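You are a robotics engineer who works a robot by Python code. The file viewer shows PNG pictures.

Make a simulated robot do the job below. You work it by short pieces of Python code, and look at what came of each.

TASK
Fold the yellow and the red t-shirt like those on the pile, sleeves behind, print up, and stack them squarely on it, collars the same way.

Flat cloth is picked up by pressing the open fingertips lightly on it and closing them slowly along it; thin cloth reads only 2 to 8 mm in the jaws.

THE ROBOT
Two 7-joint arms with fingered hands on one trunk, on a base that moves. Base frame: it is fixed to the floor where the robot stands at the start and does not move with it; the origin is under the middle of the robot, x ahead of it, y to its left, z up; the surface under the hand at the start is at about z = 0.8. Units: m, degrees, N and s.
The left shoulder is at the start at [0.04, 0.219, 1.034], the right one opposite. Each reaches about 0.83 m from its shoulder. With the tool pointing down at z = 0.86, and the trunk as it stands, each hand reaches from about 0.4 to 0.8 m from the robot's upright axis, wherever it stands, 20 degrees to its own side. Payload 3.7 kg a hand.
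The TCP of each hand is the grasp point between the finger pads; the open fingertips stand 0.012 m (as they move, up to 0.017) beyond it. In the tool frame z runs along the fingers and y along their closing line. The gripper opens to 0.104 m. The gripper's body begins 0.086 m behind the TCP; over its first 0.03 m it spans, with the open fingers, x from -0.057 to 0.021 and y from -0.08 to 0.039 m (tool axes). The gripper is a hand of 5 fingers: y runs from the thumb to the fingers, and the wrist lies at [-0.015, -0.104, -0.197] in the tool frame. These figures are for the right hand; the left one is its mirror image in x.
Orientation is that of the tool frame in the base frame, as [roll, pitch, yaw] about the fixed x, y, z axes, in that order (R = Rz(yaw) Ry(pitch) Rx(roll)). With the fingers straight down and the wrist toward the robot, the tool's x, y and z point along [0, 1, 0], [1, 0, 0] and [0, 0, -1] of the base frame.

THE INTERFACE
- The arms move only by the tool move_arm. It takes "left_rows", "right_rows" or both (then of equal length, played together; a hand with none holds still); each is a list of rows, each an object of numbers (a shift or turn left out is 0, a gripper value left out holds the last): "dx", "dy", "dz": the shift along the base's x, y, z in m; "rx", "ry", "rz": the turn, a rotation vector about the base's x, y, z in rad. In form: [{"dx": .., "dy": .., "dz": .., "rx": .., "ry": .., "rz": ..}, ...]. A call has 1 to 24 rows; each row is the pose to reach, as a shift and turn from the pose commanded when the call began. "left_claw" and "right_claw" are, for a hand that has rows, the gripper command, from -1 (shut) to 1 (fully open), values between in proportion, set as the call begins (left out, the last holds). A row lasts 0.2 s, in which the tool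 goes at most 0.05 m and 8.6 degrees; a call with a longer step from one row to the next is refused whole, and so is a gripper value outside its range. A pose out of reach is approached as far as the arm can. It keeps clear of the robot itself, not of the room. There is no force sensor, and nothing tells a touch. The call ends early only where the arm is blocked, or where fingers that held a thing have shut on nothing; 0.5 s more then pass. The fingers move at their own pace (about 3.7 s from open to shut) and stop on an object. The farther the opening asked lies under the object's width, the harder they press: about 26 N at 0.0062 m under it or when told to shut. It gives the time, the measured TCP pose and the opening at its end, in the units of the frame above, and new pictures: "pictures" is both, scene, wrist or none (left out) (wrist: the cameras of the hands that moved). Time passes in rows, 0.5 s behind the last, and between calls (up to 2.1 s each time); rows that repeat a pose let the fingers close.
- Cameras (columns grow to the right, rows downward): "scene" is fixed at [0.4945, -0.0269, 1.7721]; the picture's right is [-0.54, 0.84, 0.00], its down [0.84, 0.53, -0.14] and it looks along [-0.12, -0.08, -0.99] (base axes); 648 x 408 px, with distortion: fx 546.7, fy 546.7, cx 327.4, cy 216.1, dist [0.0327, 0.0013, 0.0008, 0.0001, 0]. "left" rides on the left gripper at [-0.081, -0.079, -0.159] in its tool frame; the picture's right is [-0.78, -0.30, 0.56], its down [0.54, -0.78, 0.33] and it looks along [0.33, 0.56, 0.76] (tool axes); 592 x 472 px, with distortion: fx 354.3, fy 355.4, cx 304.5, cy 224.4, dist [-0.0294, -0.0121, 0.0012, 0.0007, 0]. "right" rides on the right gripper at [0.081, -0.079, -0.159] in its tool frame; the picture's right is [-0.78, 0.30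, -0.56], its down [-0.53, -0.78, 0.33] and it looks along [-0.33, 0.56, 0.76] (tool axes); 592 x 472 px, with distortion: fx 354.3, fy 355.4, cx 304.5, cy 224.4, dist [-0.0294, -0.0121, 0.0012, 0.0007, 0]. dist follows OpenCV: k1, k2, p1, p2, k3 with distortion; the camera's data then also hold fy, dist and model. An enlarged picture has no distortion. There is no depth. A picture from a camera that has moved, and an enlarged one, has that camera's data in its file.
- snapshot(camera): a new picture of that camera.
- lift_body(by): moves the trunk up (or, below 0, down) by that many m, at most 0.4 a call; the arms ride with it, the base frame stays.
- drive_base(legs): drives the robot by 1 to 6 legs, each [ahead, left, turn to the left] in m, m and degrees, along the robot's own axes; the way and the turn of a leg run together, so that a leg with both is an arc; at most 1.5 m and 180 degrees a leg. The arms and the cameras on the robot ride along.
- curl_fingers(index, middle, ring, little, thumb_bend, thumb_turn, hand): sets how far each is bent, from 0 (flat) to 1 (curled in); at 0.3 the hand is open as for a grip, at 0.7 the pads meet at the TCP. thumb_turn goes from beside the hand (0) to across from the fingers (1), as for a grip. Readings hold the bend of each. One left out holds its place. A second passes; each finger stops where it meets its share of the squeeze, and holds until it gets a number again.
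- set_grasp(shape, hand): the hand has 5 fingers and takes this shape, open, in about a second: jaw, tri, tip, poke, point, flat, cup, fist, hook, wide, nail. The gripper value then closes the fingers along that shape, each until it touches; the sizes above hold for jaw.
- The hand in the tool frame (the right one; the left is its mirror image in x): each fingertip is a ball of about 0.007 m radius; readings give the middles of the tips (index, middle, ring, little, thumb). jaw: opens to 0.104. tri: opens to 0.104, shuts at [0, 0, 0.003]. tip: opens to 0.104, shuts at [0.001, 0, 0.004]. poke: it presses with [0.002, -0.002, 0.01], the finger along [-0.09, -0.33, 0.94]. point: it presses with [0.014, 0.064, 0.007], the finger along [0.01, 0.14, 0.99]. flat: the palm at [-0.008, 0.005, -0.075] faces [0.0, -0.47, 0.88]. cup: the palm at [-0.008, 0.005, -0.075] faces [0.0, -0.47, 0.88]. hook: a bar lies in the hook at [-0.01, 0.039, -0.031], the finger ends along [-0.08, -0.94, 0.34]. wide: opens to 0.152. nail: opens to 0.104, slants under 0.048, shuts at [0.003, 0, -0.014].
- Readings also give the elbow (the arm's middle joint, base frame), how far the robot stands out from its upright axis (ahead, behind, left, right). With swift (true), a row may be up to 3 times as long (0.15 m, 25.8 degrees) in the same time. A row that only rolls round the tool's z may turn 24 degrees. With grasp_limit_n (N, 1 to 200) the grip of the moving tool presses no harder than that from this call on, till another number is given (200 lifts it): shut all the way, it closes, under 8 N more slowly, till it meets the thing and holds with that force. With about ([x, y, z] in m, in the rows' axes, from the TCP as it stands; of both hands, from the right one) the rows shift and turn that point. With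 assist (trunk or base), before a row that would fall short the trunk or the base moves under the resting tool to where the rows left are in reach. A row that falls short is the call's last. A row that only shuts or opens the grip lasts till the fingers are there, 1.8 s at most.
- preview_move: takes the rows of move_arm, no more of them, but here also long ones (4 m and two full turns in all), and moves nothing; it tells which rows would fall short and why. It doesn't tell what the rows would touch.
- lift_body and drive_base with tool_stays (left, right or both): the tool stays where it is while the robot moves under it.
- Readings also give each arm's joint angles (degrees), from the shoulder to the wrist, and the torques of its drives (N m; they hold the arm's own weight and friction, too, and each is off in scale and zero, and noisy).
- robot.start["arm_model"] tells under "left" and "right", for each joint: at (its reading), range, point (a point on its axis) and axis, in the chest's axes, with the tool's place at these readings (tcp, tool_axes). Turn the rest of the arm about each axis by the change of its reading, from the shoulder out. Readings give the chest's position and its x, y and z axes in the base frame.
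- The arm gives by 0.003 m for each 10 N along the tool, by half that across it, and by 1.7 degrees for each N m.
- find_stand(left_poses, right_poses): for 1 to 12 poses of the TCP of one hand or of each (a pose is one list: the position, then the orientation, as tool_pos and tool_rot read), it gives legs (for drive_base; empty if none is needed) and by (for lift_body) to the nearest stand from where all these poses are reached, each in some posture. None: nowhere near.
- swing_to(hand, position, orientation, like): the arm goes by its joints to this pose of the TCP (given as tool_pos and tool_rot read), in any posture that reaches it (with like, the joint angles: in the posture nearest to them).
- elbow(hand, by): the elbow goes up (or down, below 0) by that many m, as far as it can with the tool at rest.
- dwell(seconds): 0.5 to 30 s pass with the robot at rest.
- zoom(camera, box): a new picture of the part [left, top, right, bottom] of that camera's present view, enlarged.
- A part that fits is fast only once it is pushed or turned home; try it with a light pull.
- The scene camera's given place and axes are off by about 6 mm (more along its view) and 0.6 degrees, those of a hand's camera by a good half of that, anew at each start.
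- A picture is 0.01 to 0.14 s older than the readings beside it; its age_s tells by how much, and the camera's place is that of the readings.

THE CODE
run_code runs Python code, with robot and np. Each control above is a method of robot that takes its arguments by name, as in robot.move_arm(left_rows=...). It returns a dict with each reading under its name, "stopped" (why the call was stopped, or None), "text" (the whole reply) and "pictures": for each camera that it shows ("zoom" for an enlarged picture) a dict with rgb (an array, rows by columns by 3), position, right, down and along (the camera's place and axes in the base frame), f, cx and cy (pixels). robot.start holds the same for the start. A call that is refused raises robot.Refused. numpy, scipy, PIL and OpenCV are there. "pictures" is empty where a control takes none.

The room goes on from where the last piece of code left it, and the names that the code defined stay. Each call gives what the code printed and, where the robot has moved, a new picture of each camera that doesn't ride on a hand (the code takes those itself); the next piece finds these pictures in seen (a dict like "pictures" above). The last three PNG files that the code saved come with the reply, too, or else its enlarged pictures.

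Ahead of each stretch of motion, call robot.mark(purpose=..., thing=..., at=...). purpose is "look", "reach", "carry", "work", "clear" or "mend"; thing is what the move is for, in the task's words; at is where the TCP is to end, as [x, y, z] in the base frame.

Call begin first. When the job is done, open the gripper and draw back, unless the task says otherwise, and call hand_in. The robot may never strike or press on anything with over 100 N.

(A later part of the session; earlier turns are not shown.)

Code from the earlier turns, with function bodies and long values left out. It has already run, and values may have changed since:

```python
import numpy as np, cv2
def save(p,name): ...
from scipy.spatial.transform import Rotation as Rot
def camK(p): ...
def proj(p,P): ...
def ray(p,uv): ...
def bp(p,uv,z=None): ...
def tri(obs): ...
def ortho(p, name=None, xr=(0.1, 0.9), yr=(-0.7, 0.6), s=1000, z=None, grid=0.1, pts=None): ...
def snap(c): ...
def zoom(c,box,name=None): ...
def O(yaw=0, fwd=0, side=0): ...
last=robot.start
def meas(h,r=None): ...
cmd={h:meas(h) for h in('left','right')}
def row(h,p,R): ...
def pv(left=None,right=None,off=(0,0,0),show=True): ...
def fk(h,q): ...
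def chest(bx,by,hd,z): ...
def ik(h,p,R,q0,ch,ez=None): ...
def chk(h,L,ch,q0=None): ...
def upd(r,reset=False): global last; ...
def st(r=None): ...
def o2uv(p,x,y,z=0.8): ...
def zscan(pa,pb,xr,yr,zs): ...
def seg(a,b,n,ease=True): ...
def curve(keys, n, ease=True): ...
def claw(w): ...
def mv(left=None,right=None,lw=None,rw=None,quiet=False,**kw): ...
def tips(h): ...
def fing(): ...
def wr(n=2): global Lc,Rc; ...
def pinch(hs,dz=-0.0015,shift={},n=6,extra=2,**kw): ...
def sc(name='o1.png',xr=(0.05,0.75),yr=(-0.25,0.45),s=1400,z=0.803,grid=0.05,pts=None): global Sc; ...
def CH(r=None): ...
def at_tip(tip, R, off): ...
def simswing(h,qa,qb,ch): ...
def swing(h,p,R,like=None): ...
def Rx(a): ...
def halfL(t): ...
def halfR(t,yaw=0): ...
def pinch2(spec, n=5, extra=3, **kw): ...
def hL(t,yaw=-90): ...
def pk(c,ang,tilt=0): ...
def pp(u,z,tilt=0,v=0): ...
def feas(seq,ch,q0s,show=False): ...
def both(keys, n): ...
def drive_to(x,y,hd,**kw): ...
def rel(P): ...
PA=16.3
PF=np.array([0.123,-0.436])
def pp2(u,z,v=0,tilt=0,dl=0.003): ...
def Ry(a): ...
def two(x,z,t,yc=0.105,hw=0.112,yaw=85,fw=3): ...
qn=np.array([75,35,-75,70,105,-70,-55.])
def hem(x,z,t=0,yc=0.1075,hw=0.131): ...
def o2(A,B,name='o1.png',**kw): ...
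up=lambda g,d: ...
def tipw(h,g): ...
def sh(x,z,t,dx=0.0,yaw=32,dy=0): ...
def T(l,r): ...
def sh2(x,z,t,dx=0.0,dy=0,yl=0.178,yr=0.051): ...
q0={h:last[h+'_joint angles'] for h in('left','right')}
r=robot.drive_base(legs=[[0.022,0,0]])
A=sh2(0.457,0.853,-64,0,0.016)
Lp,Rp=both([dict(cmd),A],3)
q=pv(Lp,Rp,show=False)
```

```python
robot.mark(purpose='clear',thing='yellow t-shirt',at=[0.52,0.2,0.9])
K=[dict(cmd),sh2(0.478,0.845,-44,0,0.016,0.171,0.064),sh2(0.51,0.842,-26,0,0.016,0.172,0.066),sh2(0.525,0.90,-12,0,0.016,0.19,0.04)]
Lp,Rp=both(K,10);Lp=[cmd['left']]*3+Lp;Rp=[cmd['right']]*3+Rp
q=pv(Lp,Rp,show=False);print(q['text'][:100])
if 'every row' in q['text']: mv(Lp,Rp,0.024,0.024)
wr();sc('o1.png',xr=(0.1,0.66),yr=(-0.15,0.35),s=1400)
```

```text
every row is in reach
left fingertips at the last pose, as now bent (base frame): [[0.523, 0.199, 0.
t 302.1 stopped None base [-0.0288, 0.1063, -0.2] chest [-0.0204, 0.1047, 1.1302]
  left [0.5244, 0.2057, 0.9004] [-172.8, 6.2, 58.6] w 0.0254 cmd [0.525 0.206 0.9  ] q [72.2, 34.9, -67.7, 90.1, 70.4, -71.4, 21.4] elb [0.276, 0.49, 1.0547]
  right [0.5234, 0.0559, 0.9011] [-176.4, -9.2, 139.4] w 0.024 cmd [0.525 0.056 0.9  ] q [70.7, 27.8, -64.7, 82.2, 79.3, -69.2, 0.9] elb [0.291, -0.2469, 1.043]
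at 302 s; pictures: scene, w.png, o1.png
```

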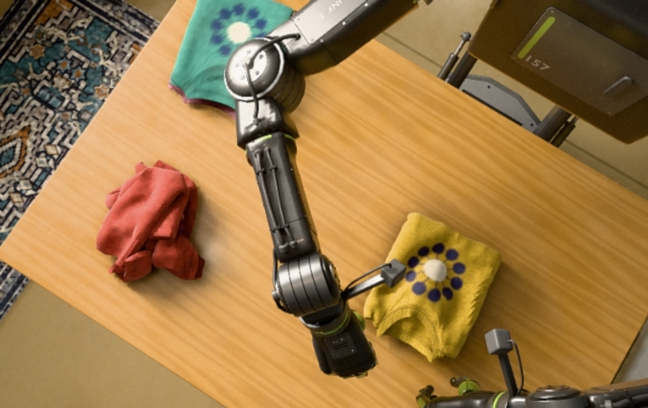

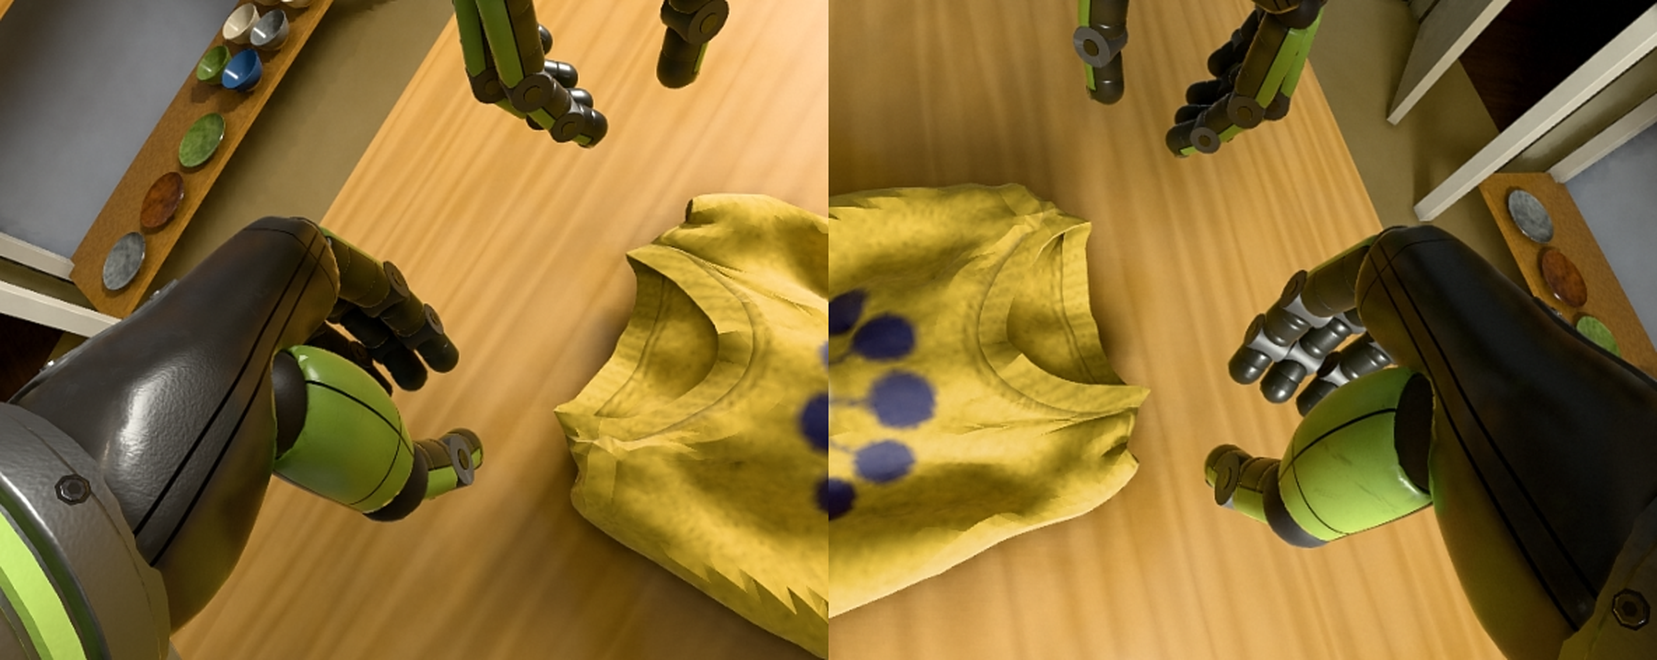

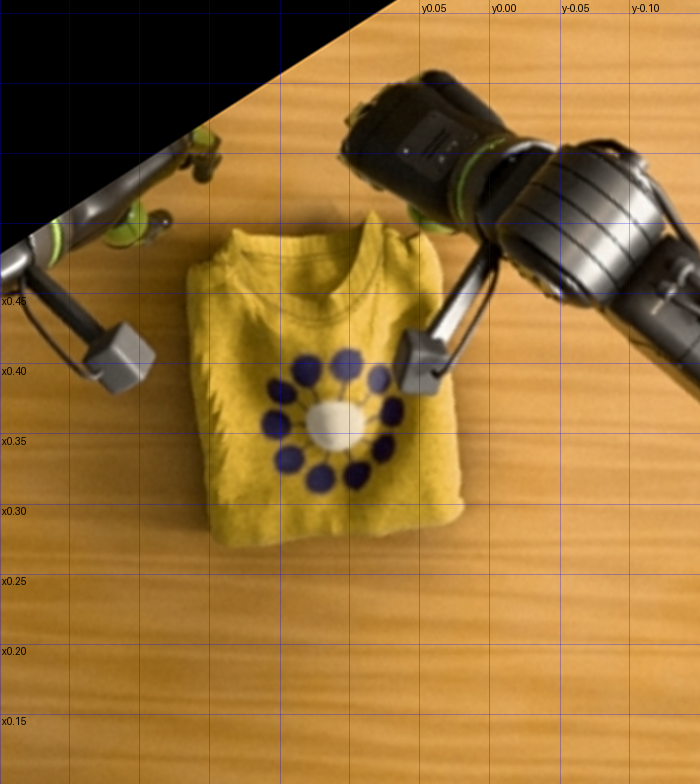

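```python
YA=5.5;YF=np.array([0.282,0.1155])
def ax(a): return np.array([np.cos(np.radians(a)),np.sin(np.radians(a))]),np.array([-np.sin(np.radians(a)),np.cos(np.radians(a))])
def pkg(F,A,u,z,hw,t=0,fw=6,v=0,yaw=88):
    a,b=ax(A);c=np.array(F)+a*u+b*v;Z=Rot.from_euler('z',A,degrees=True)
    return {'left':(np.r_[c+b*hw,z],Z*Ry(t)*O(-yaw,fw)),'right':(np.r_[c-b*hw,z],Z*Ry(t)*O(yaw,fw))}
G=pkg(YF,YA,0.163,0.8105,0.0715)
def tip44(h,g):
    m=-1 if h=='left' else 1
    T=np.array([[0.006*m,0.029,0.004],[-0.011*m,0.029,0.004],[-0.028*m,0.03,0],[0,-0.0295,0.003]]);return g[1].apply(T)+g[0]
pts=list(tip44('left',G['left']))+list(tip44('right',G['right']));print(np.round(pts,3))
o2((Lc,(0.33,0.55),(0.0,0.26),0.808,pts),(Rc,(0.33,0.55),(0.0,0.26),0.808,pts),'o1.png',s=2800,grid=0.02)
q0={h:last[h+'_joint angles'] for h in('left','right')}
print(feas([pkg(YF,YA,0.163,0.87,0.075),G,pkg(YF,YA,0.163,0.8105,0.052),pkg(YF,YA,0.13,0.95,0.052),pkg(YF,YA,0.12,1.05,0.052)],chest(-0.02,0.105,0,1.13),q0,True))
for st_ in((-0.26,-0.38,15),(-0.24,-0.45,15),(-0.24,-0.5,12)):
  for cz in(1.13,1.2):
    print(st_,cz,feas([pkg(PF,PA,0.05,1.06,0.052),pkg(PF,PA,0.1,0.97,0.052),pkg(PF,PA,0.158,0.86,0.052),pkg(PF,PA,0.158,0.88,0.08)],chest(*st_,cz),{'left':qn,'right':qn}))
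```

```text
[[0.435 0.173 0.81 ]
 [0.452 0.175 0.81 ]
 [0.469 0.176 0.814]
 [0.434 0.231 0.804]
 [0.443 0.089 0.81 ]
 [0.46  0.09  0.81 ]
 [0.477 0.091 0.814]
 [0.453 0.031 0.804]]
left [0.437 0.206 0.87 ] err 0.000 0.0 [ 57  44 -58 100  94 -66 -38] elb [0.23 0.53 1.01]
left [0.437 0.202 0.81 ] err 0.000 0.0 [ 51  42 -60  96  91 -61 -44] elb [0.22 0.52 0.98]
left [0.439 0.183 0.81 ] err 0.000 0.0 [ 52  39 -61  95  89 -60 -41] elb [0.23 0.51 0.98]
left [0.406 0.18  0.95 ] err 0.000 0.0 [ 65  43 -56 109  95 -71 -24] elb [0.24 0.53 1.04]
left [0.396 0.179 1.05 ] err 0.000 0.0 [ 77  41 -52 108 102 -80 -17] elb [0.26 0.52 1.09]
right [0.451 0.056 0.87 ] err 0.000 0.0 [ 60  32 -59  89  95 -72 -48] elb [ 0.27 -0.27  1.  ]
right [0.451 0.06  0.81 ] err 0.000 0.0 [ 55  30 -61  85  93 -68 -53] elb [ 0.26 -0.26  0.98]
right [0.449 0.079 0.81 ] err 0.000 0.0 [ 55  28 -62  85  91 -67 -51] elb [ 0.26 -0.25  0.97]
right [0.416 0.076 0.95 ] err 0.000 0.0 [ 67  32 -57  99  97 -76 -34] elb [ 0.28 -0.27  1.03]
right [0.406 0.075 1.05 ] err 0.000 0.0 [ 78  31 -53  98 104 -83 -26] elb [ 0.3  -0.26  1.08]
(np.float64(0.0), {'left': (35, np.float64(0.98)), 'right': (32, np.float64(0.97))})
(-0.26, -0.38, 15) 1.13 (np.float64(0.0), {'left': (34, np.float64(1.04)), 'right': (32, np.float64(1.05))})
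(-0.26, -0.38, 15) 1.2 (np.float64(0.0), {'left': (32, np.float64(1.07)), 'right': (38, np.float64(1.09))})
(-0.24, -0.45, 15) 1.13 (np.float64(0.0), {'left': (40, np.float64(1.04)), 'right': (38, np.float64(1.05))})
(-0.24, -0.45, 15) 1.2 (np.float64(0.0), {'left': (37, np.float64(1.07)), 'right': (34, np.float64(1.09))})
(-0.24, -0.5, 12) 1.13 (np.float64(0.0), {'left': (37, np.float64(1.04)), 'right': (40, np.float64(1.04))})
(-0.24, -0.5, 12) 1.2 (np.float64(0.0), {'left': (34, np.float64(1.08)), 'right': (40, np.float64(1.08))})
at 302 s; pictures: o1.png
```

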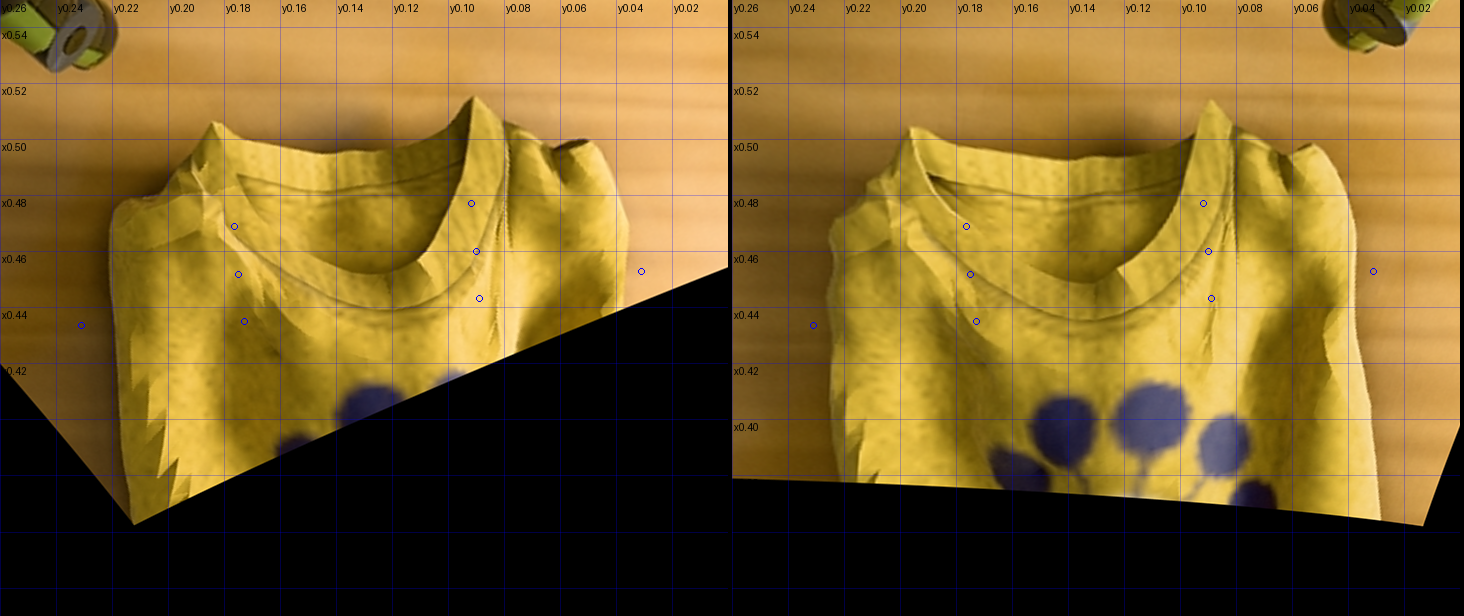

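```python
robot.mark(purpose='reach',thing='yellow t-shirt',at=[0.437,0.202,0.811])
gp=lambda z,hw=0.073: pkg(YF,YA,0.162,z,hw,0,8,-0.002)
K=[dict(cmd),pkg(YF,YA,0.185,0.885,0.077,-3,7,-0.002,72),gp(0.85),gp(0.8105)]
Lp,Rp=both(K,12);q=pv(Lp,Rp,show=False);print(q['text'][:100])
if 'every row' in q['text']: mv(Lp,Rp,0.044,0.044);print(tips('left'));print(tips('right'));wr()
```

```text
every row is in reach
left fingertips at the last pose, as now bent (base frame): [[0.432, 0.181, 0.
t 305.7 stopped None base [-0.0288, 0.1063, -0.2] chest [-0.0222, 0.1047, 1.1317]
  left [0.4346, 0.2012, 0.8117] [171.9, 0.1, 7.5] w 0.0435 cmd [0.4364 0.2017 0.8105] q [53.0, 44.0, -63.7, 96.2, 94.8, -56.7, -45.6] elb [0.2141, 0.531, 0.9951]
  right [0.4486, 0.0565, 0.8118] [171.8, 0.1, -176.5] w 0.044 cmd [0.4504 0.0564 0.8105] q [55.4, 32.1, -62.4, 85.2, 96.4, -65.3, -55.5] elb [0.2501, -0.268, 0.9821]
[[0.4319 0.1712 0.8125]
 [0.4496 0.1735 0.8114]
 [0.4661 0.1744 0.8158]
 [0.4814 0.1779 0.829 ]
 [0.4306 0.2297 0.8046]]
[[0.4402 0.0851 0.8123]
 [0.4576 0.086  0.8121]
 [0.4734 0.0868 0.8155]
 [0.4898 0.0893 0.8278]
 [0.4509 0.0276 0.8056]]
at 306 s; pictures: scene, w.png
```

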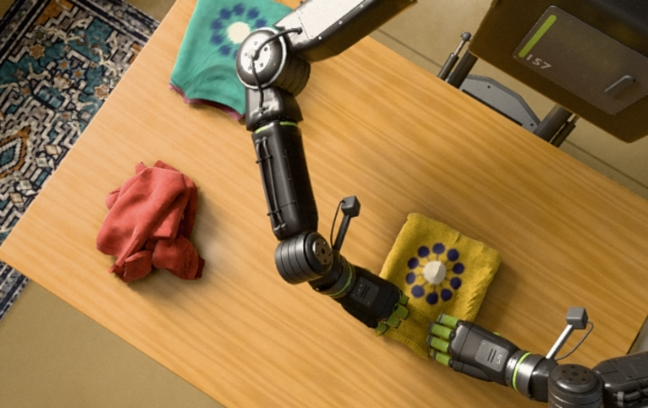

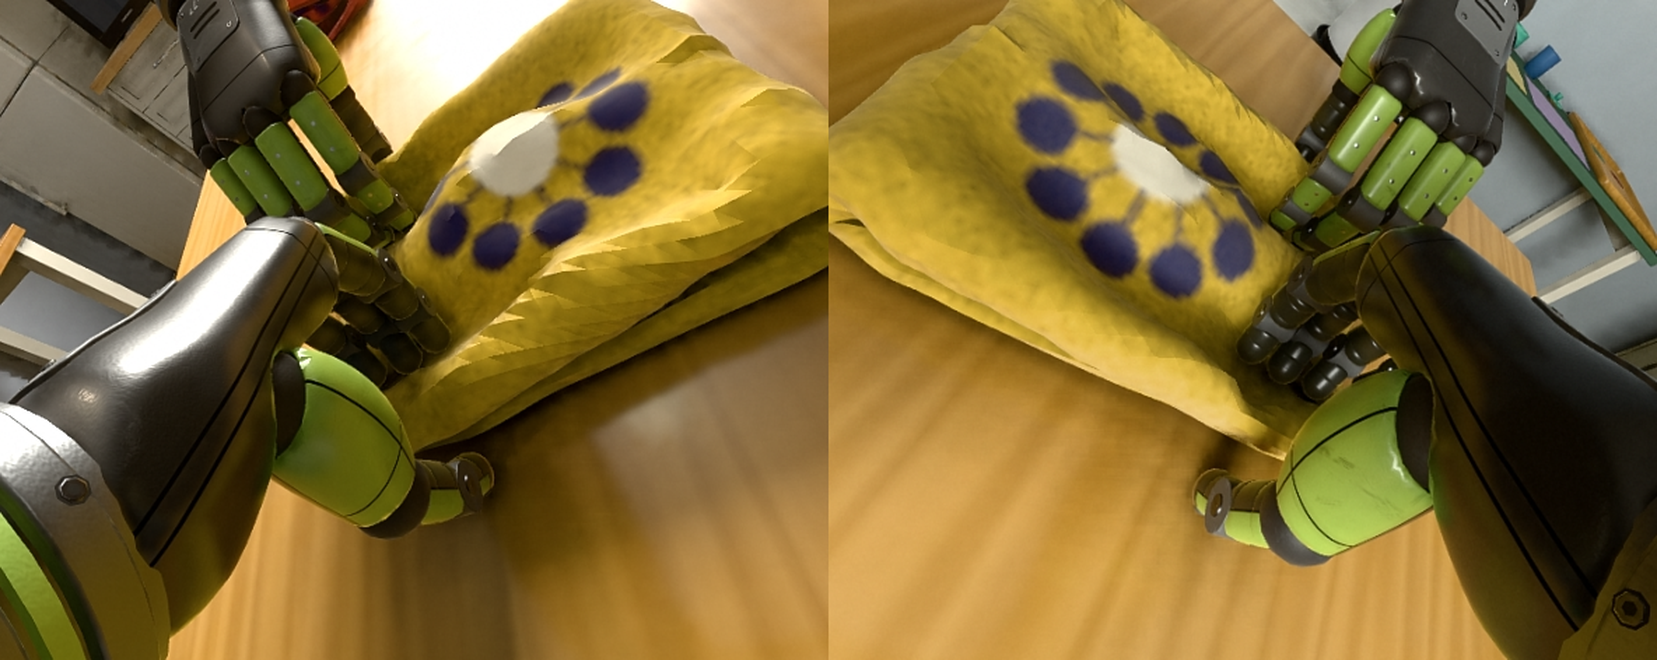

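```python
robot.mark(purpose='carry',thing='yellow t-shirt',at=[0.43,0.18,0.87])
pinch2({'left':(-0.0025,0.018),'right':(-0.0025,0.018)},8,3);print(tips('left'));print(tips('right'))
hp=lambda u,z,t=0: pkg(YF,YA,u,z,0.055,t,8,-0.002)
Lp,Rp=both([dict(cmd),hp(0.157,0.87)],4);mv(Lp,Rp);wr()
```

```text
t 308.6 stopped None base [-0.0288, 0.1063, -0.2] chest [-0.0229, 0.1047, 1.1317]
  left [0.4381, 0.1835, 0.812] [171.8, 0.0, 7.5] w 0.0 cmd [0.4388 0.1839 0.808 ] q [53.7, 41.3, -64.3, 95.2, 93.0, -56.3, -43.7] elb [0.2229, 0.5191, 0.991]
  right [0.4492, 0.0756, 0.8125] [171.5, 0.5, -176.6] w 0.0 cmd [0.4493 0.0743 0.808 ] q [55.7, 29.7, -63.0, 84.6, 94.9, -64.3, -54.0] elb [0.256, -0.2569, 0.9799]
[[0.433  0.1777 0.8075]
 [0.448  0.1796 0.8097]
 [0.4658 0.1867 0.8109]
 [0.4803 0.1888 0.8241]
 [0.4372 0.1935 0.8076]]
[[0.4429 0.0804 0.8083]
 [0.462  0.0828 0.809 ]
 [0.477  0.0787 0.8116]
 [0.4925 0.0773 0.8247]
 [0.4506 0.0659 0.8068]]
t 310.1 stopped None base [-0.0288, 0.1063, -0.2] chest [-0.0214, 0.1046, 1.1308]
  left [0.4329, 0.1831, 0.8708] [171.9, 0.1, 7.6] w 0.0 cmd [0.4332 0.1833 0.87  ] q [59.9, 43.5, -63.4, 101.0, 94.9, -60.3, -36.5] elb [0.2301, 0.529, 1.0169]
  right [0.4427, 0.0736, 0.8703] [171.8, 0.1, -176.6] w 0.0 cmd [0.4437 0.0738 0.87  ] q [60.4, 31.6, -60.9, 90.7, 96.1, -68.6, -46.4] elb [0.2628, -0.266, 1.0019]
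at 310 s; pictures: scene, w.png
```

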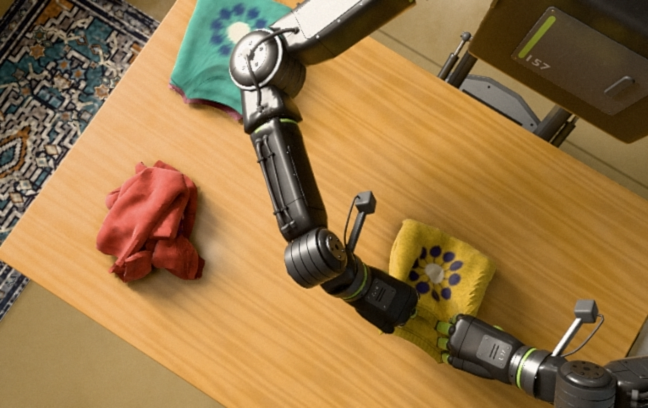

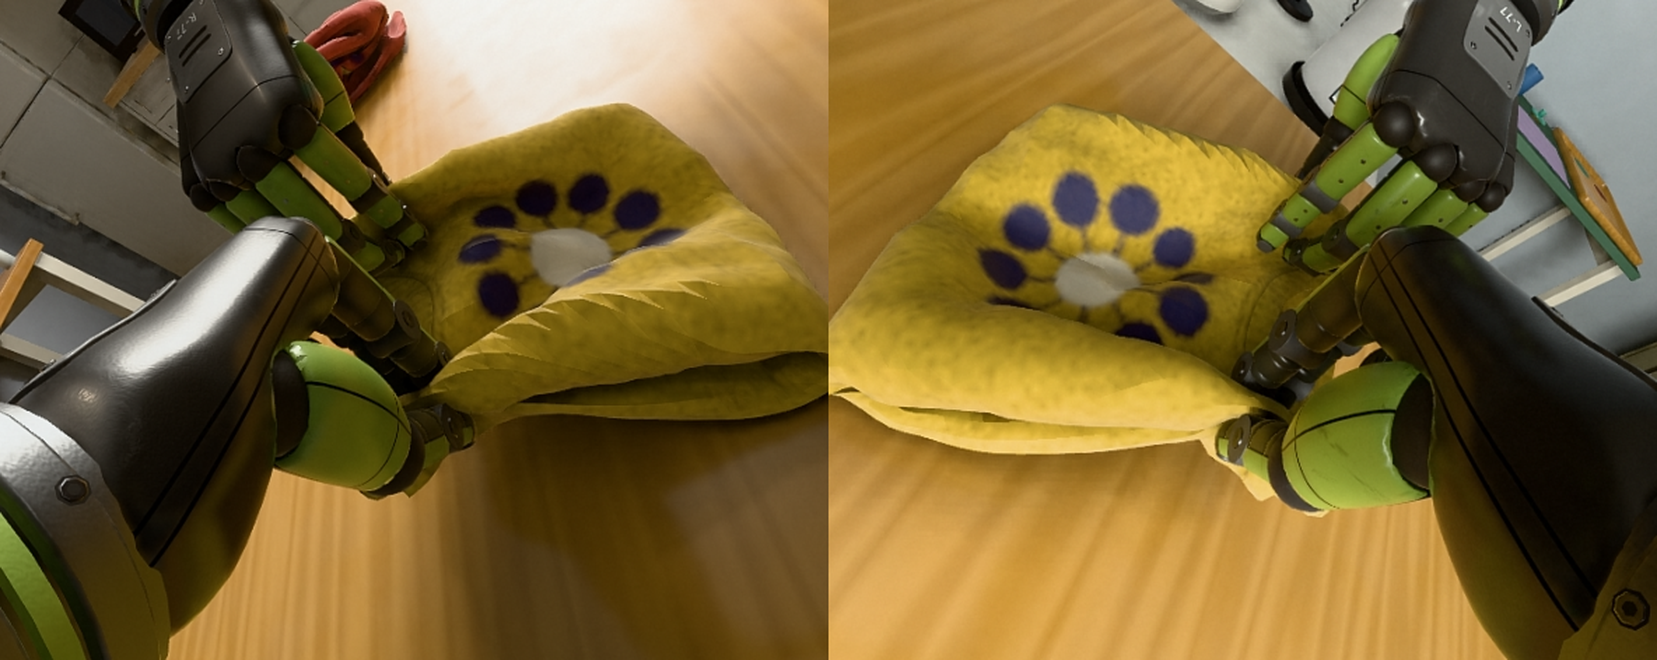

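```python
robot.mark(purpose='carry',thing='yellow t-shirt',at=[0.44,0.183,0.99])
Lp,Rp=both([dict(cmd),hp(0.165,0.99)],6);mv(Lp,Rp);wr();sc('o1.png',xr=(0.1,0.66),yr=(-0.15,0.35),s=1400,z=0.93)
```

```text
t 311.9 stopped None base [-0.0288, 0.1063, -0.2] chest [-0.0213, 0.1048, 1.1313]
  left [0.4407, 0.1842, 0.9907] [171.9, 0.2, 7.7] w 0.0 cmd [0.4412 0.1841 0.99  ] q [72.3, 41.7, -57.6, 100.4, 101.4, -72.1, -28.5] elb [0.256, 0.5219, 1.067]
  right [0.4507, 0.0752, 0.9905] [171.8, 0.1, -176.8] w 0.0 cmd [0.4517 0.0746 0.99  ] q [73.0, 29.8, -56.7, 90.0, 102.1, -77.9, -37.9] elb [0.2899, -0.2579, 1.06]
at 313 s; pictures: scene, w.png, o1.png
```

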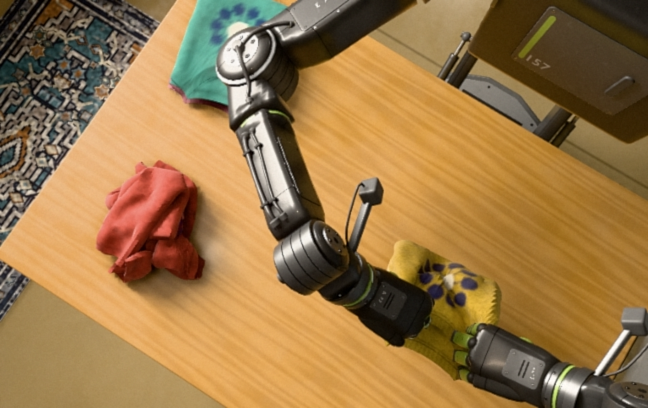

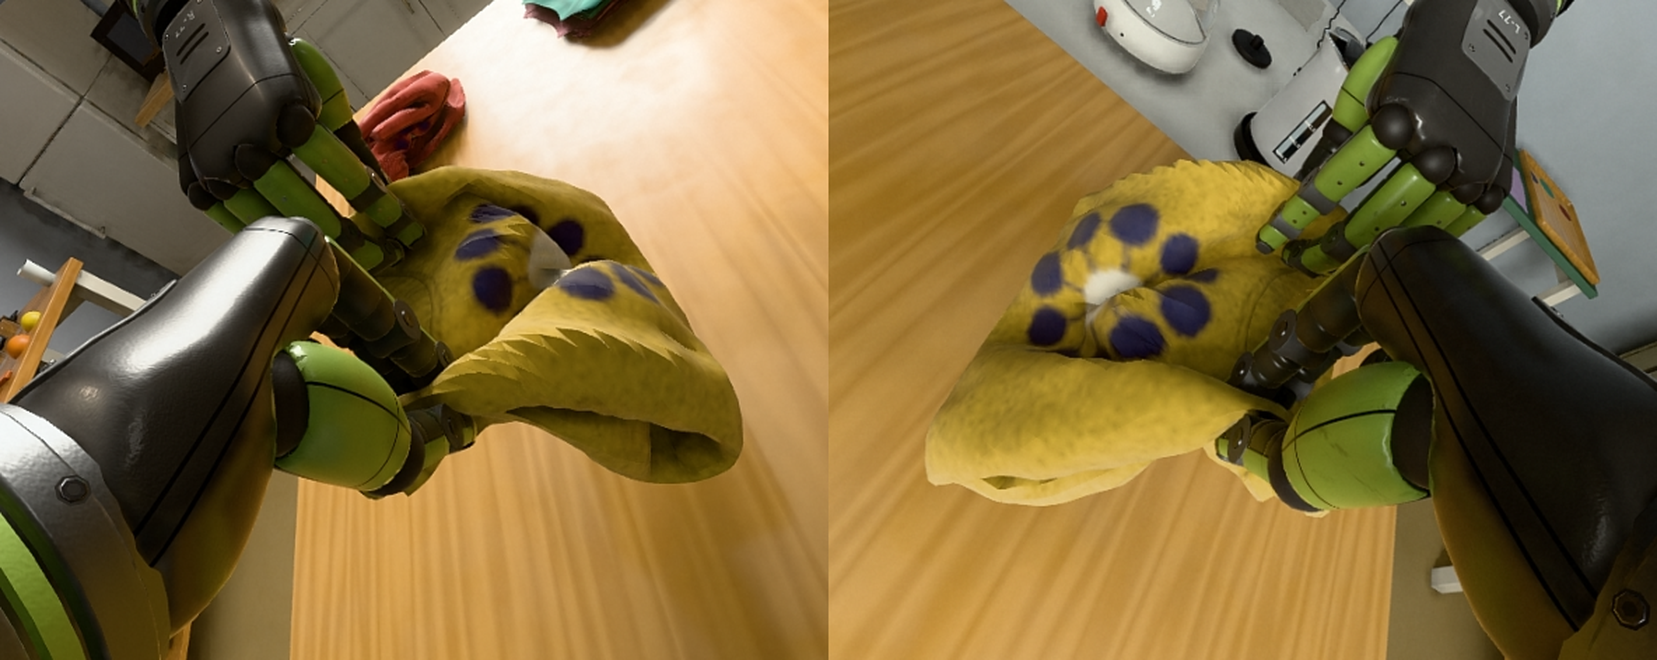

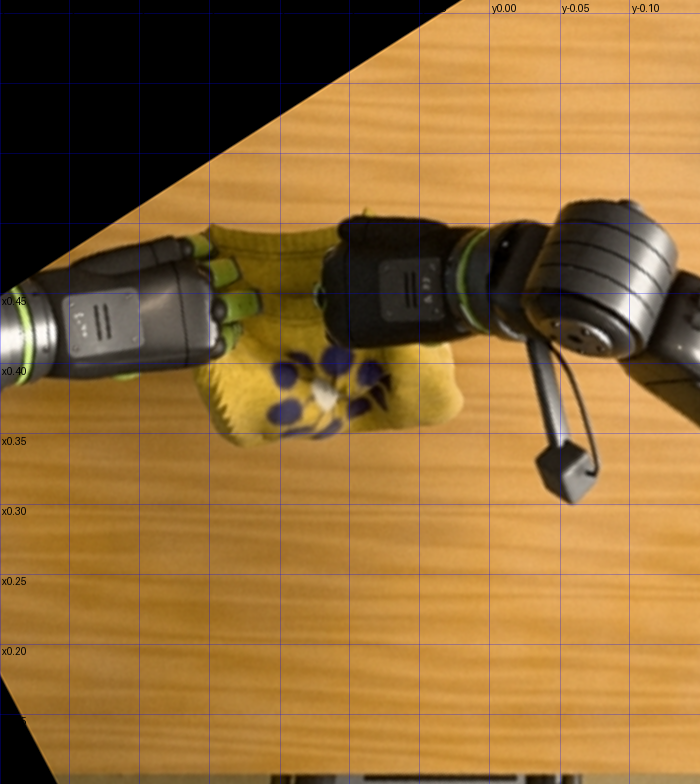

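```python
sl=proj(Sc,np.array([[0.345,0.178,0.93],[0.362,0.022,0.93]]))
A_=tri([(Lc,np.array((738,455))/1.4),(Sc,sl[0])]);B_=tri([(Rc,(np.array((931,474))-[829,0])/1.4),(Sc,sl[1])]);print(A_,B_)
a,b=ax(YA);c=(meas('left')[0]+meas('right')[0])/2
for P in(A_[0],B_[0]): d=P-c;print(round(d[:2]@a,3),round(d[:2]@b,3),round(d[2],3))
print(bp(Lc,[np.array((690,483))/1.4],0.87),bp(Rc,[(np.array((1040,505))-[829,0])/1.4],0.87))
```

```text
(array([0.3447, 0.1974, 0.8669]), [0.0116, 0.0116]) (array([0.3682, 0.0181, 0.9459]), [0.0046, 0.0046])
-0.094 0.077 -0.124
-0.088 -0.104 -0.045
[[0.3797 0.2084 0.87  ]] [[0.4203 0.0429 0.87  ]]
at 313 s; pictures: none, as the robot has not moved
```

```python
robot.mark(purpose='carry',thing='yellow t-shirt',at=[0.2,-0.36,1.02])
Lp,Rp=both([dict(cmd),hp(0.165,1.025)],2);mv(Lp,Rp,quiet=True)
drive_to(-0.26,-0.43,12)
wr();sc('o1.png',xr=(0.0,0.5),yr=(-0.65,-0.15),s=1400,z=0.842)
```

```text
t 317.3 stopped None base [-0.2536, -0.4329, 12.4] chest [-0.2512, -0.4335, 1.1301]
  left [0.1827, -0.2566, 1.0249] [171.8, 0.0, 20.1] w 0.0 cmd [ 0.1827 -0.2566  1.0249] q [77.2, 41.2, -57.5, 99.3, 104.0, -74.5, -26.7] elb [-0.064, 0.0309, 1.0858]
  right [0.2164, -0.361, 1.0249] [172.0, 0.0, -164.4] w 0.0 cmd [ 0.2164 -0.361   1.0249] q [77.0, 28.7, -55.4, 88.5, 103.9, -81.0, -35.7] elb [0.1359, -0.7159, 1.0768]
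at 318 s; pictures: scene, w.png, o1.png
```

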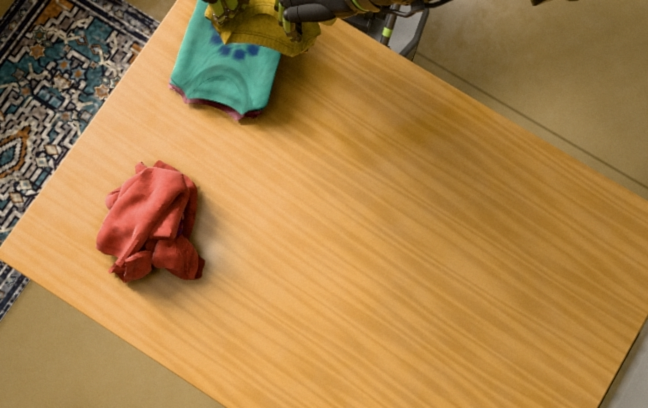

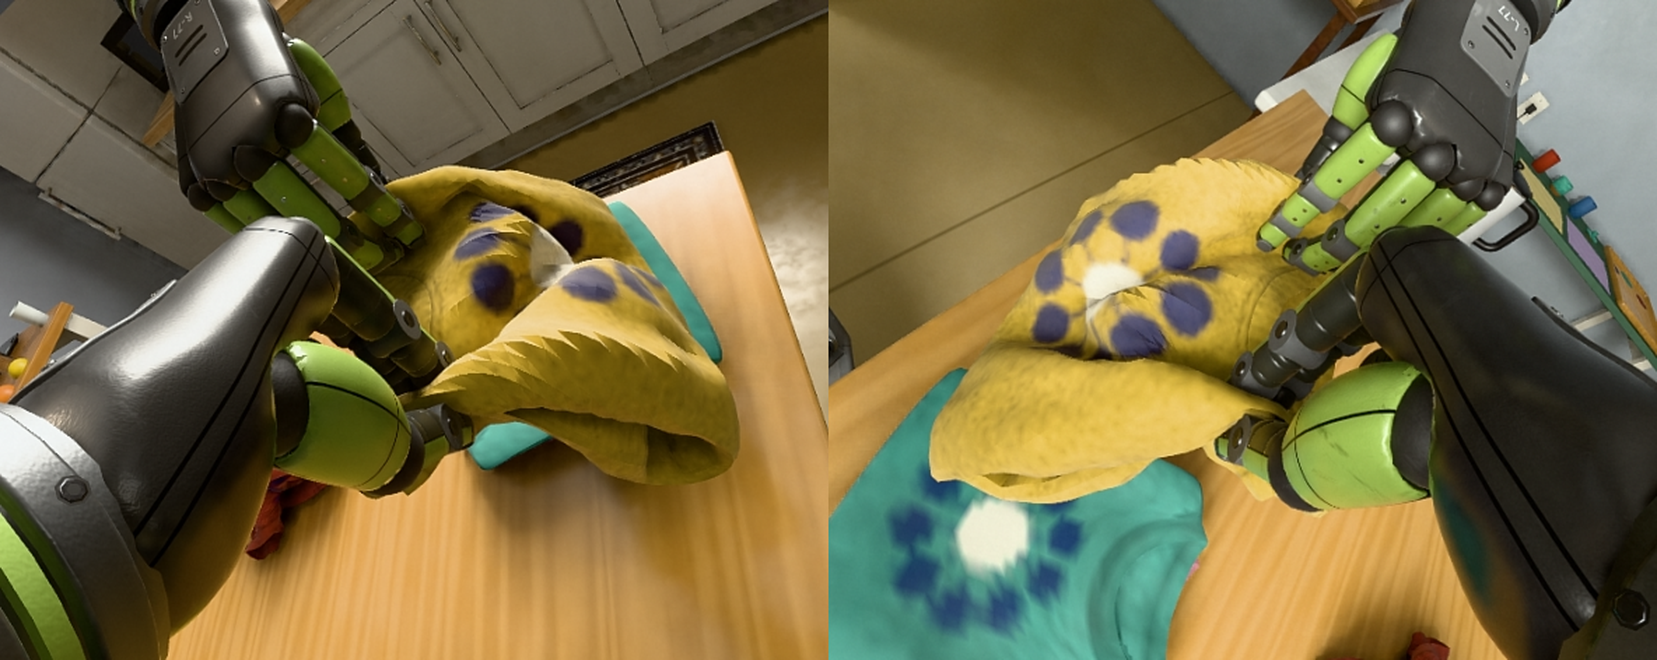

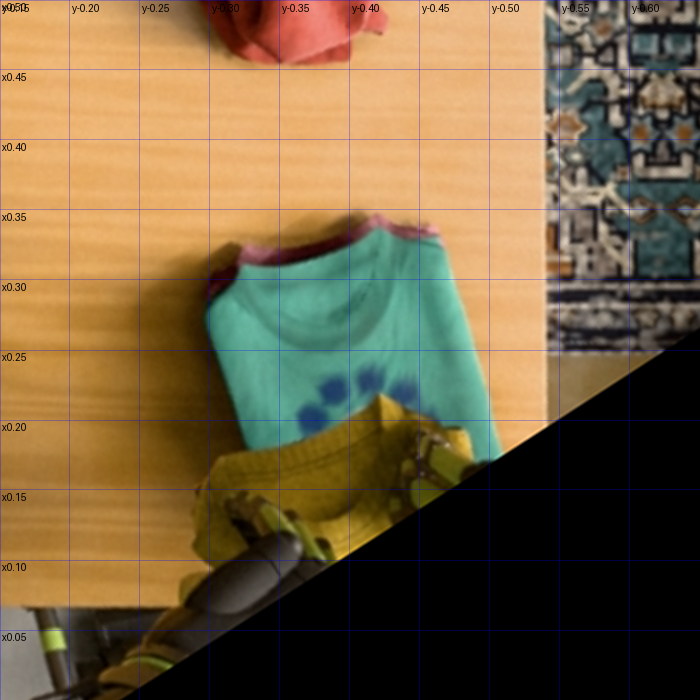

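```python
def pu(P):
    a,b=ax(PA);d=np.atleast_2d(P)[:,:2]-PF;return np.round(np.c_[d@a,d@b],4)
for z in(0.825,0.835):
    P=bp(Lc,np.array([(622,203),(720,358),(482,468)])/1.4,z);print(z,P,pu(P))
    P=bp(Rc,(np.array([(962,369),(1200,482),(1203,545),(1160,460)])-[829,0])/1.4,z);print(z,P,pu(P))
print(T((720,358),(960,369)))
P=np.array([[0.275,-0.298],[0.18,-0.326],[0.325,-0.466],[0.175,-0.508],[0.312,-0.324],[0.337,-0.42]])+[0.002,0.009];print(pu(P))
print(pu(np.array([meas('left')[0],meas('right')[0]])))
```

```text
0.825 [[ 0.1427 -0.4993  0.825 ]
 [ 0.0994 -0.342   0.825 ]
 [ 0.2814 -0.2874  0.825 ]] [[ 0.0011 -0.0663]
 [ 0.0037  0.0968]
 [ 0.1937  0.0982]]
0.825 [[ 0.104  -0.3479  0.825 ]
 [ 0.2851 -0.2892  0.825 ]
 [ 0.3134 -0.3251  0.825 ]
 [ 0.2483 -0.2987  0.825 ]] [[0.0065 0.0899]
 [0.1968 0.0954]
 [0.2139 0.053 ]
 [0.1588 0.0966]]
0.835 [[ 0.1406 -0.4904  0.835 ]
 [ 0.0986 -0.3376  0.835 ]
 [ 0.2754 -0.2846  0.835 ]] [[ 0.0016 -0.0572]
 [ 0.0042  0.1013]
 [ 0.1888  0.1025]]
0.835 [[ 0.1058 -0.3517  0.835 ]
 [ 0.2816 -0.2947  0.835 ]
 [ 0.3091 -0.3296  0.835 ]
 [ 0.2459 -0.3039  0.835 ]] [[0.0072 0.0857]
 [0.1919 0.0911]
 [0.2085 0.0499]
 [0.155  0.0923]]
(array([ 0.1009, -0.3456,  0.8161]), [0.0008, 0.0008])
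[[ 0.1891  0.0979]
 [ 0.09    0.0977]
 [ 0.1899 -0.0774]
 [ 0.0341 -0.0756]
 [ 0.2173  0.0625]
 [ 0.2143 -0.0366]]
[[0.1077 0.1554]
 [0.1107 0.0458]]
at 318 s; pictures: none, as the robot has not moved
```

```python
robot.mark(purpose='carry',thing='yellow t-shirt',at=[0.26,-0.33,0.865])
lp=lambda u,z,hw=0.055,v=0.008,t=0,fw=8: pkg(PF,PA,u,z,hw,t,fw,v)
K=[dict(cmd),lp(0.075,1.01,v=0.025),lp(0.072,0.972),lp(0.113,0.94),lp(0.147,0.897),lp(0.16,0.866)]
Lp,Rp=both(K,16);q=pv(Lp,Rp,show=False);print(q['text'][:100])
if 'every row' in q['text']: mv(Lp,Rp)
wr();sc('o1.png',xr=(0.0,0.5),yr=(-0.65,-0.15),s=1400,z=0.85)
```

```text
every row is in reach
left fingertips at the last pose, as now bent (base frame): [[0.254, -0.339, 0
t 322.1 stopped None base [-0.2536, -0.4332, 12.4] chest [-0.2511, -0.4358, 1.13]
  left [0.2575, -0.3317, 0.8663] [172.3, 0.0, 18.0] w 0.0 cmd [ 0.2589 -0.3306  0.866 ] q [66.0, 23.7, -66.3, 78.6, 93.3, -62.1, -41.0] elb [-0.0169, -0.0458, 1.017]
  right [0.289, -0.4384, 0.8672] [171.9, -0.1, -165.9] w 0.0 cmd [ 0.2898 -0.4362  0.866 ] q [61.6, 33.2, -54.8, 73.1, 101.4, -77.7, -62.7] elb [0.1068, -0.745, 1.01]
at 324 s; pictures: scene, w.png, o1.png
```

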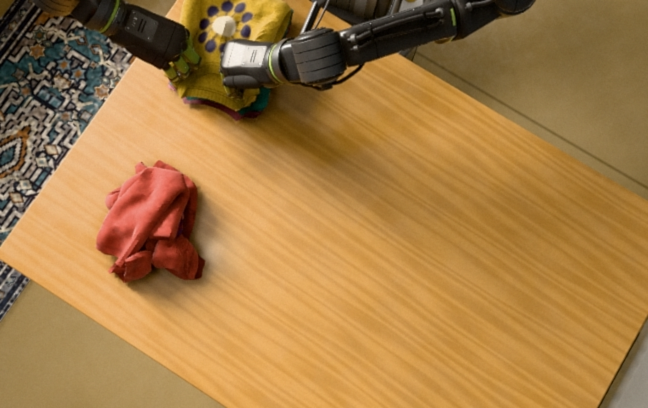

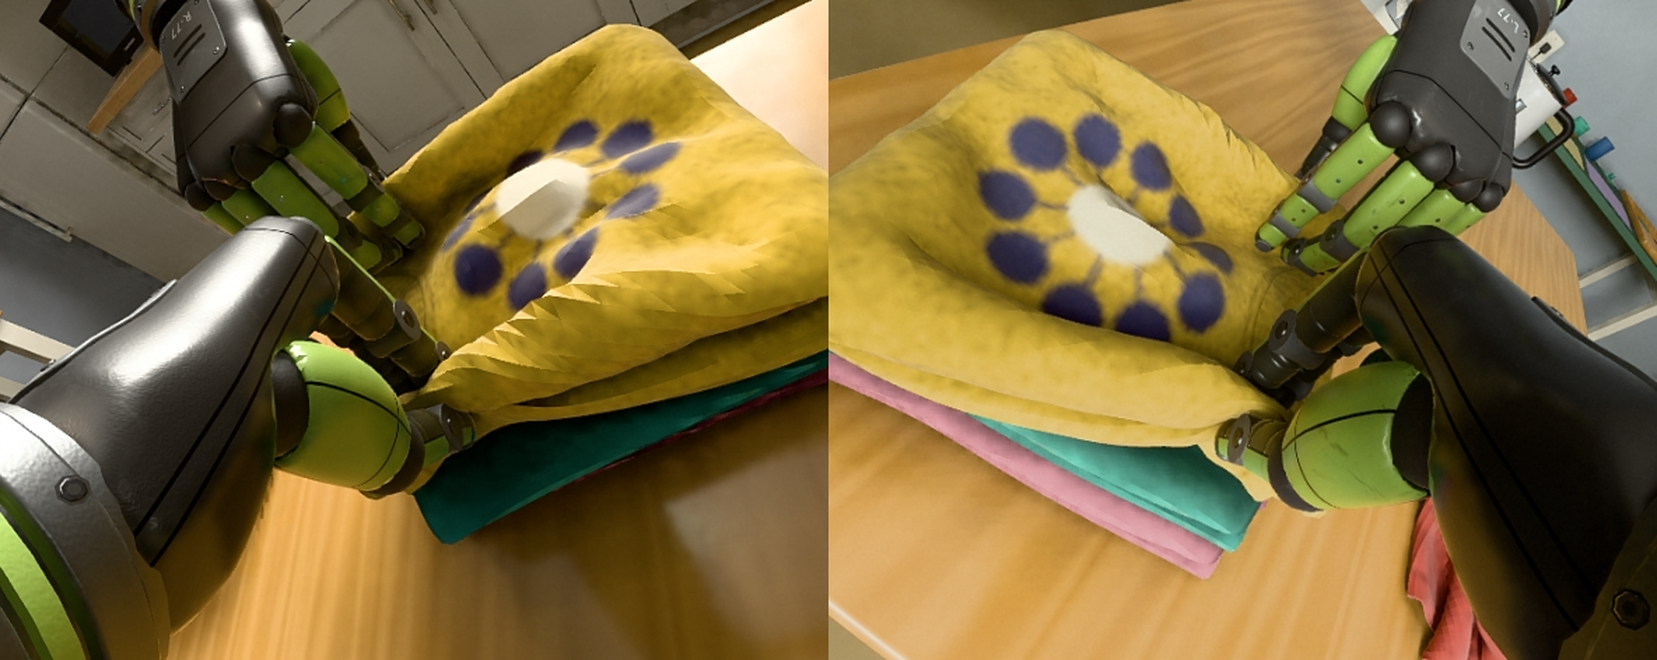

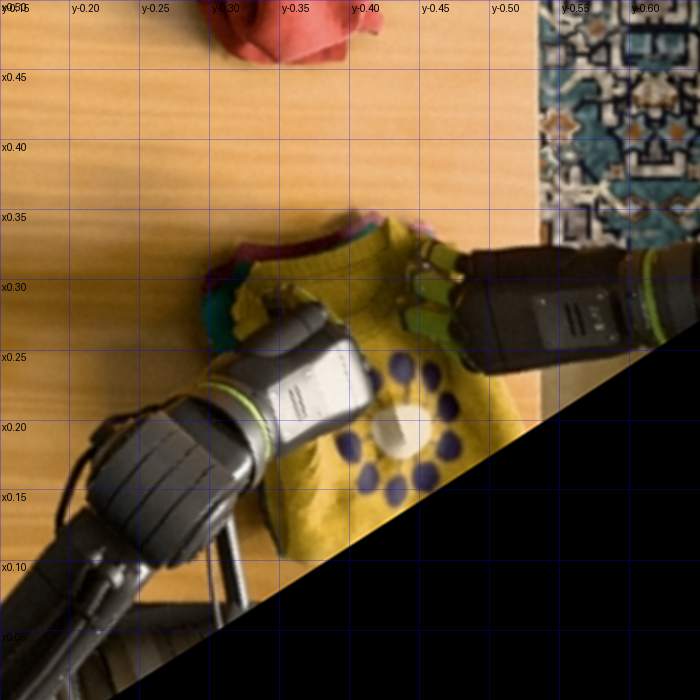

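```python
f=T((542,198),(1120,225));print('flower',f,pu(f[0]))
for z in(0.85,0.865,0.88):
    print(z,'fold R corner',pu(bp(Lc,np.array([(625,26)])/1.4,z)),'fold L corner',pu(bp(Rc,(np.array([(1050,30)])-[829,0])/1.4,z)))
Z=zoom('scene',[140,0,340,126],'z.png')
o2((Lc,(0.05,0.37),(-0.58,-0.26),0.85,None),(Rc,(0.05,0.37),(-0.58,-0.26),0.85,None),'o1.png',s=2200,grid=0.05)
```

```text
flower (array([ 0.2049, -0.4129,  0.8636]), [0.0006, 0.0006]) [[ 0.0851 -0.0008]]
0.85 fold R corner [[ 0.0096 -0.0851]] fold L corner [[0.0079 0.0998]]
0.865 fold R corner [[ 0.0157 -0.0625]] fold L corner [[0.0141 0.0774]]
0.88 fold R corner [[ 0.0218 -0.0399]] fold L corner [[0.0201 0.055 ]]
at 326 s; pictures: z.png, o1.png
```

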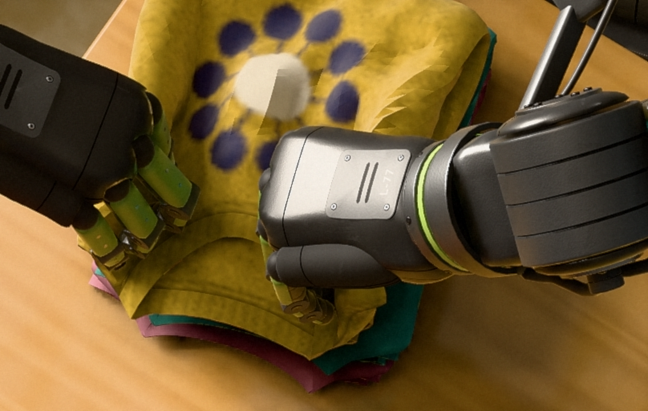

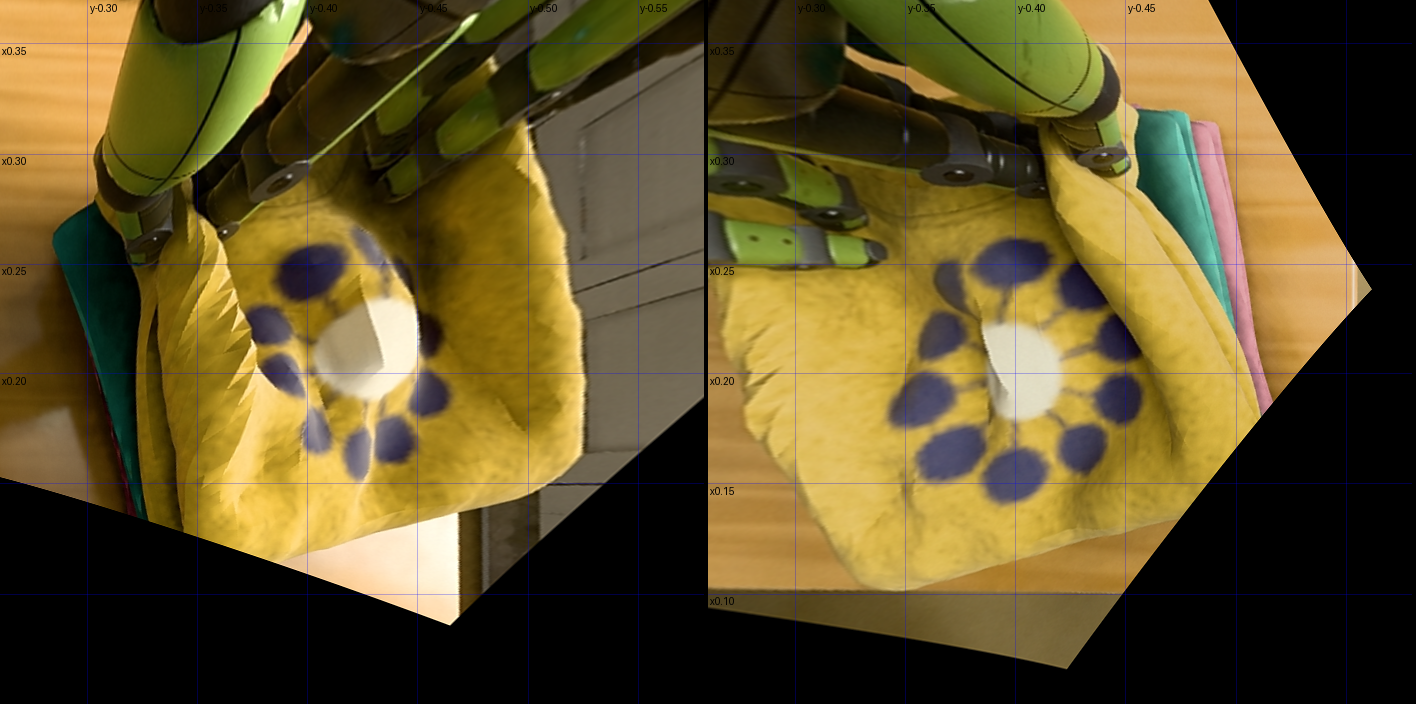

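```python
robot.mark(purpose='clear',thing='yellow t-shirt',at=[0.25,-0.28,0.96])
Lp,Rp=both([dict(cmd),lp(0.159,0.857,v=0.012)],2);mv(Lp,Rp,quiet=True)
L1,R1=both([dict(cmd),lp(0.159,0.858,0.072,0.012)],7)
L1=[cmd['left']]+L1;R1=[cmd['right']]+R1
L2,R2=both([lp(0.159,0.858,0.072,0.012),lp(0.159,0.872,0.092,0.012),lp(0.165,0.93,0.115,0.012),lp(0.19,0.99,0.12,0.012)],7)
q=pv(L1+L2,R1+R2,show=False);print(q['text'][:100])
if 'every row' in q['text']: mv(L1+L2,R1+R2,0.044,0.044)
wr();Z=zoom('scene',[140,0,340,126],'z.png')
```

```text
every row is in reach
left fingertips at the last pose, as now bent (base frame): [[0.264, -0.265, 0
t 331.7 stopped None base [-0.2536, -0.4332, 12.4] chest [-0.2508, -0.4356, 1.1304]
  left [0.2677, -0.2572, 0.991] [172.2, 0.2, 18.5] w 0.0432 cmd [ 0.2683 -0.256   0.99  ] q [77.7, 29.0, -59.7, 75.0, 102.5, -76.4, -42.1] elb [-0.017, -0.0178, 1.0801]
  right [0.3352, -0.488, 0.9911] [171.8, -0.2, -165.9] w 0.0437 cmd [ 0.3357 -0.4863  0.99  ] q [77.6, 33.1, -53.0, 59.5, 107.3, -92.5, -64.5] elb [0.1303, -0.74, 1.0842]
at 332 s; pictures: scene, w.png, z.png
```

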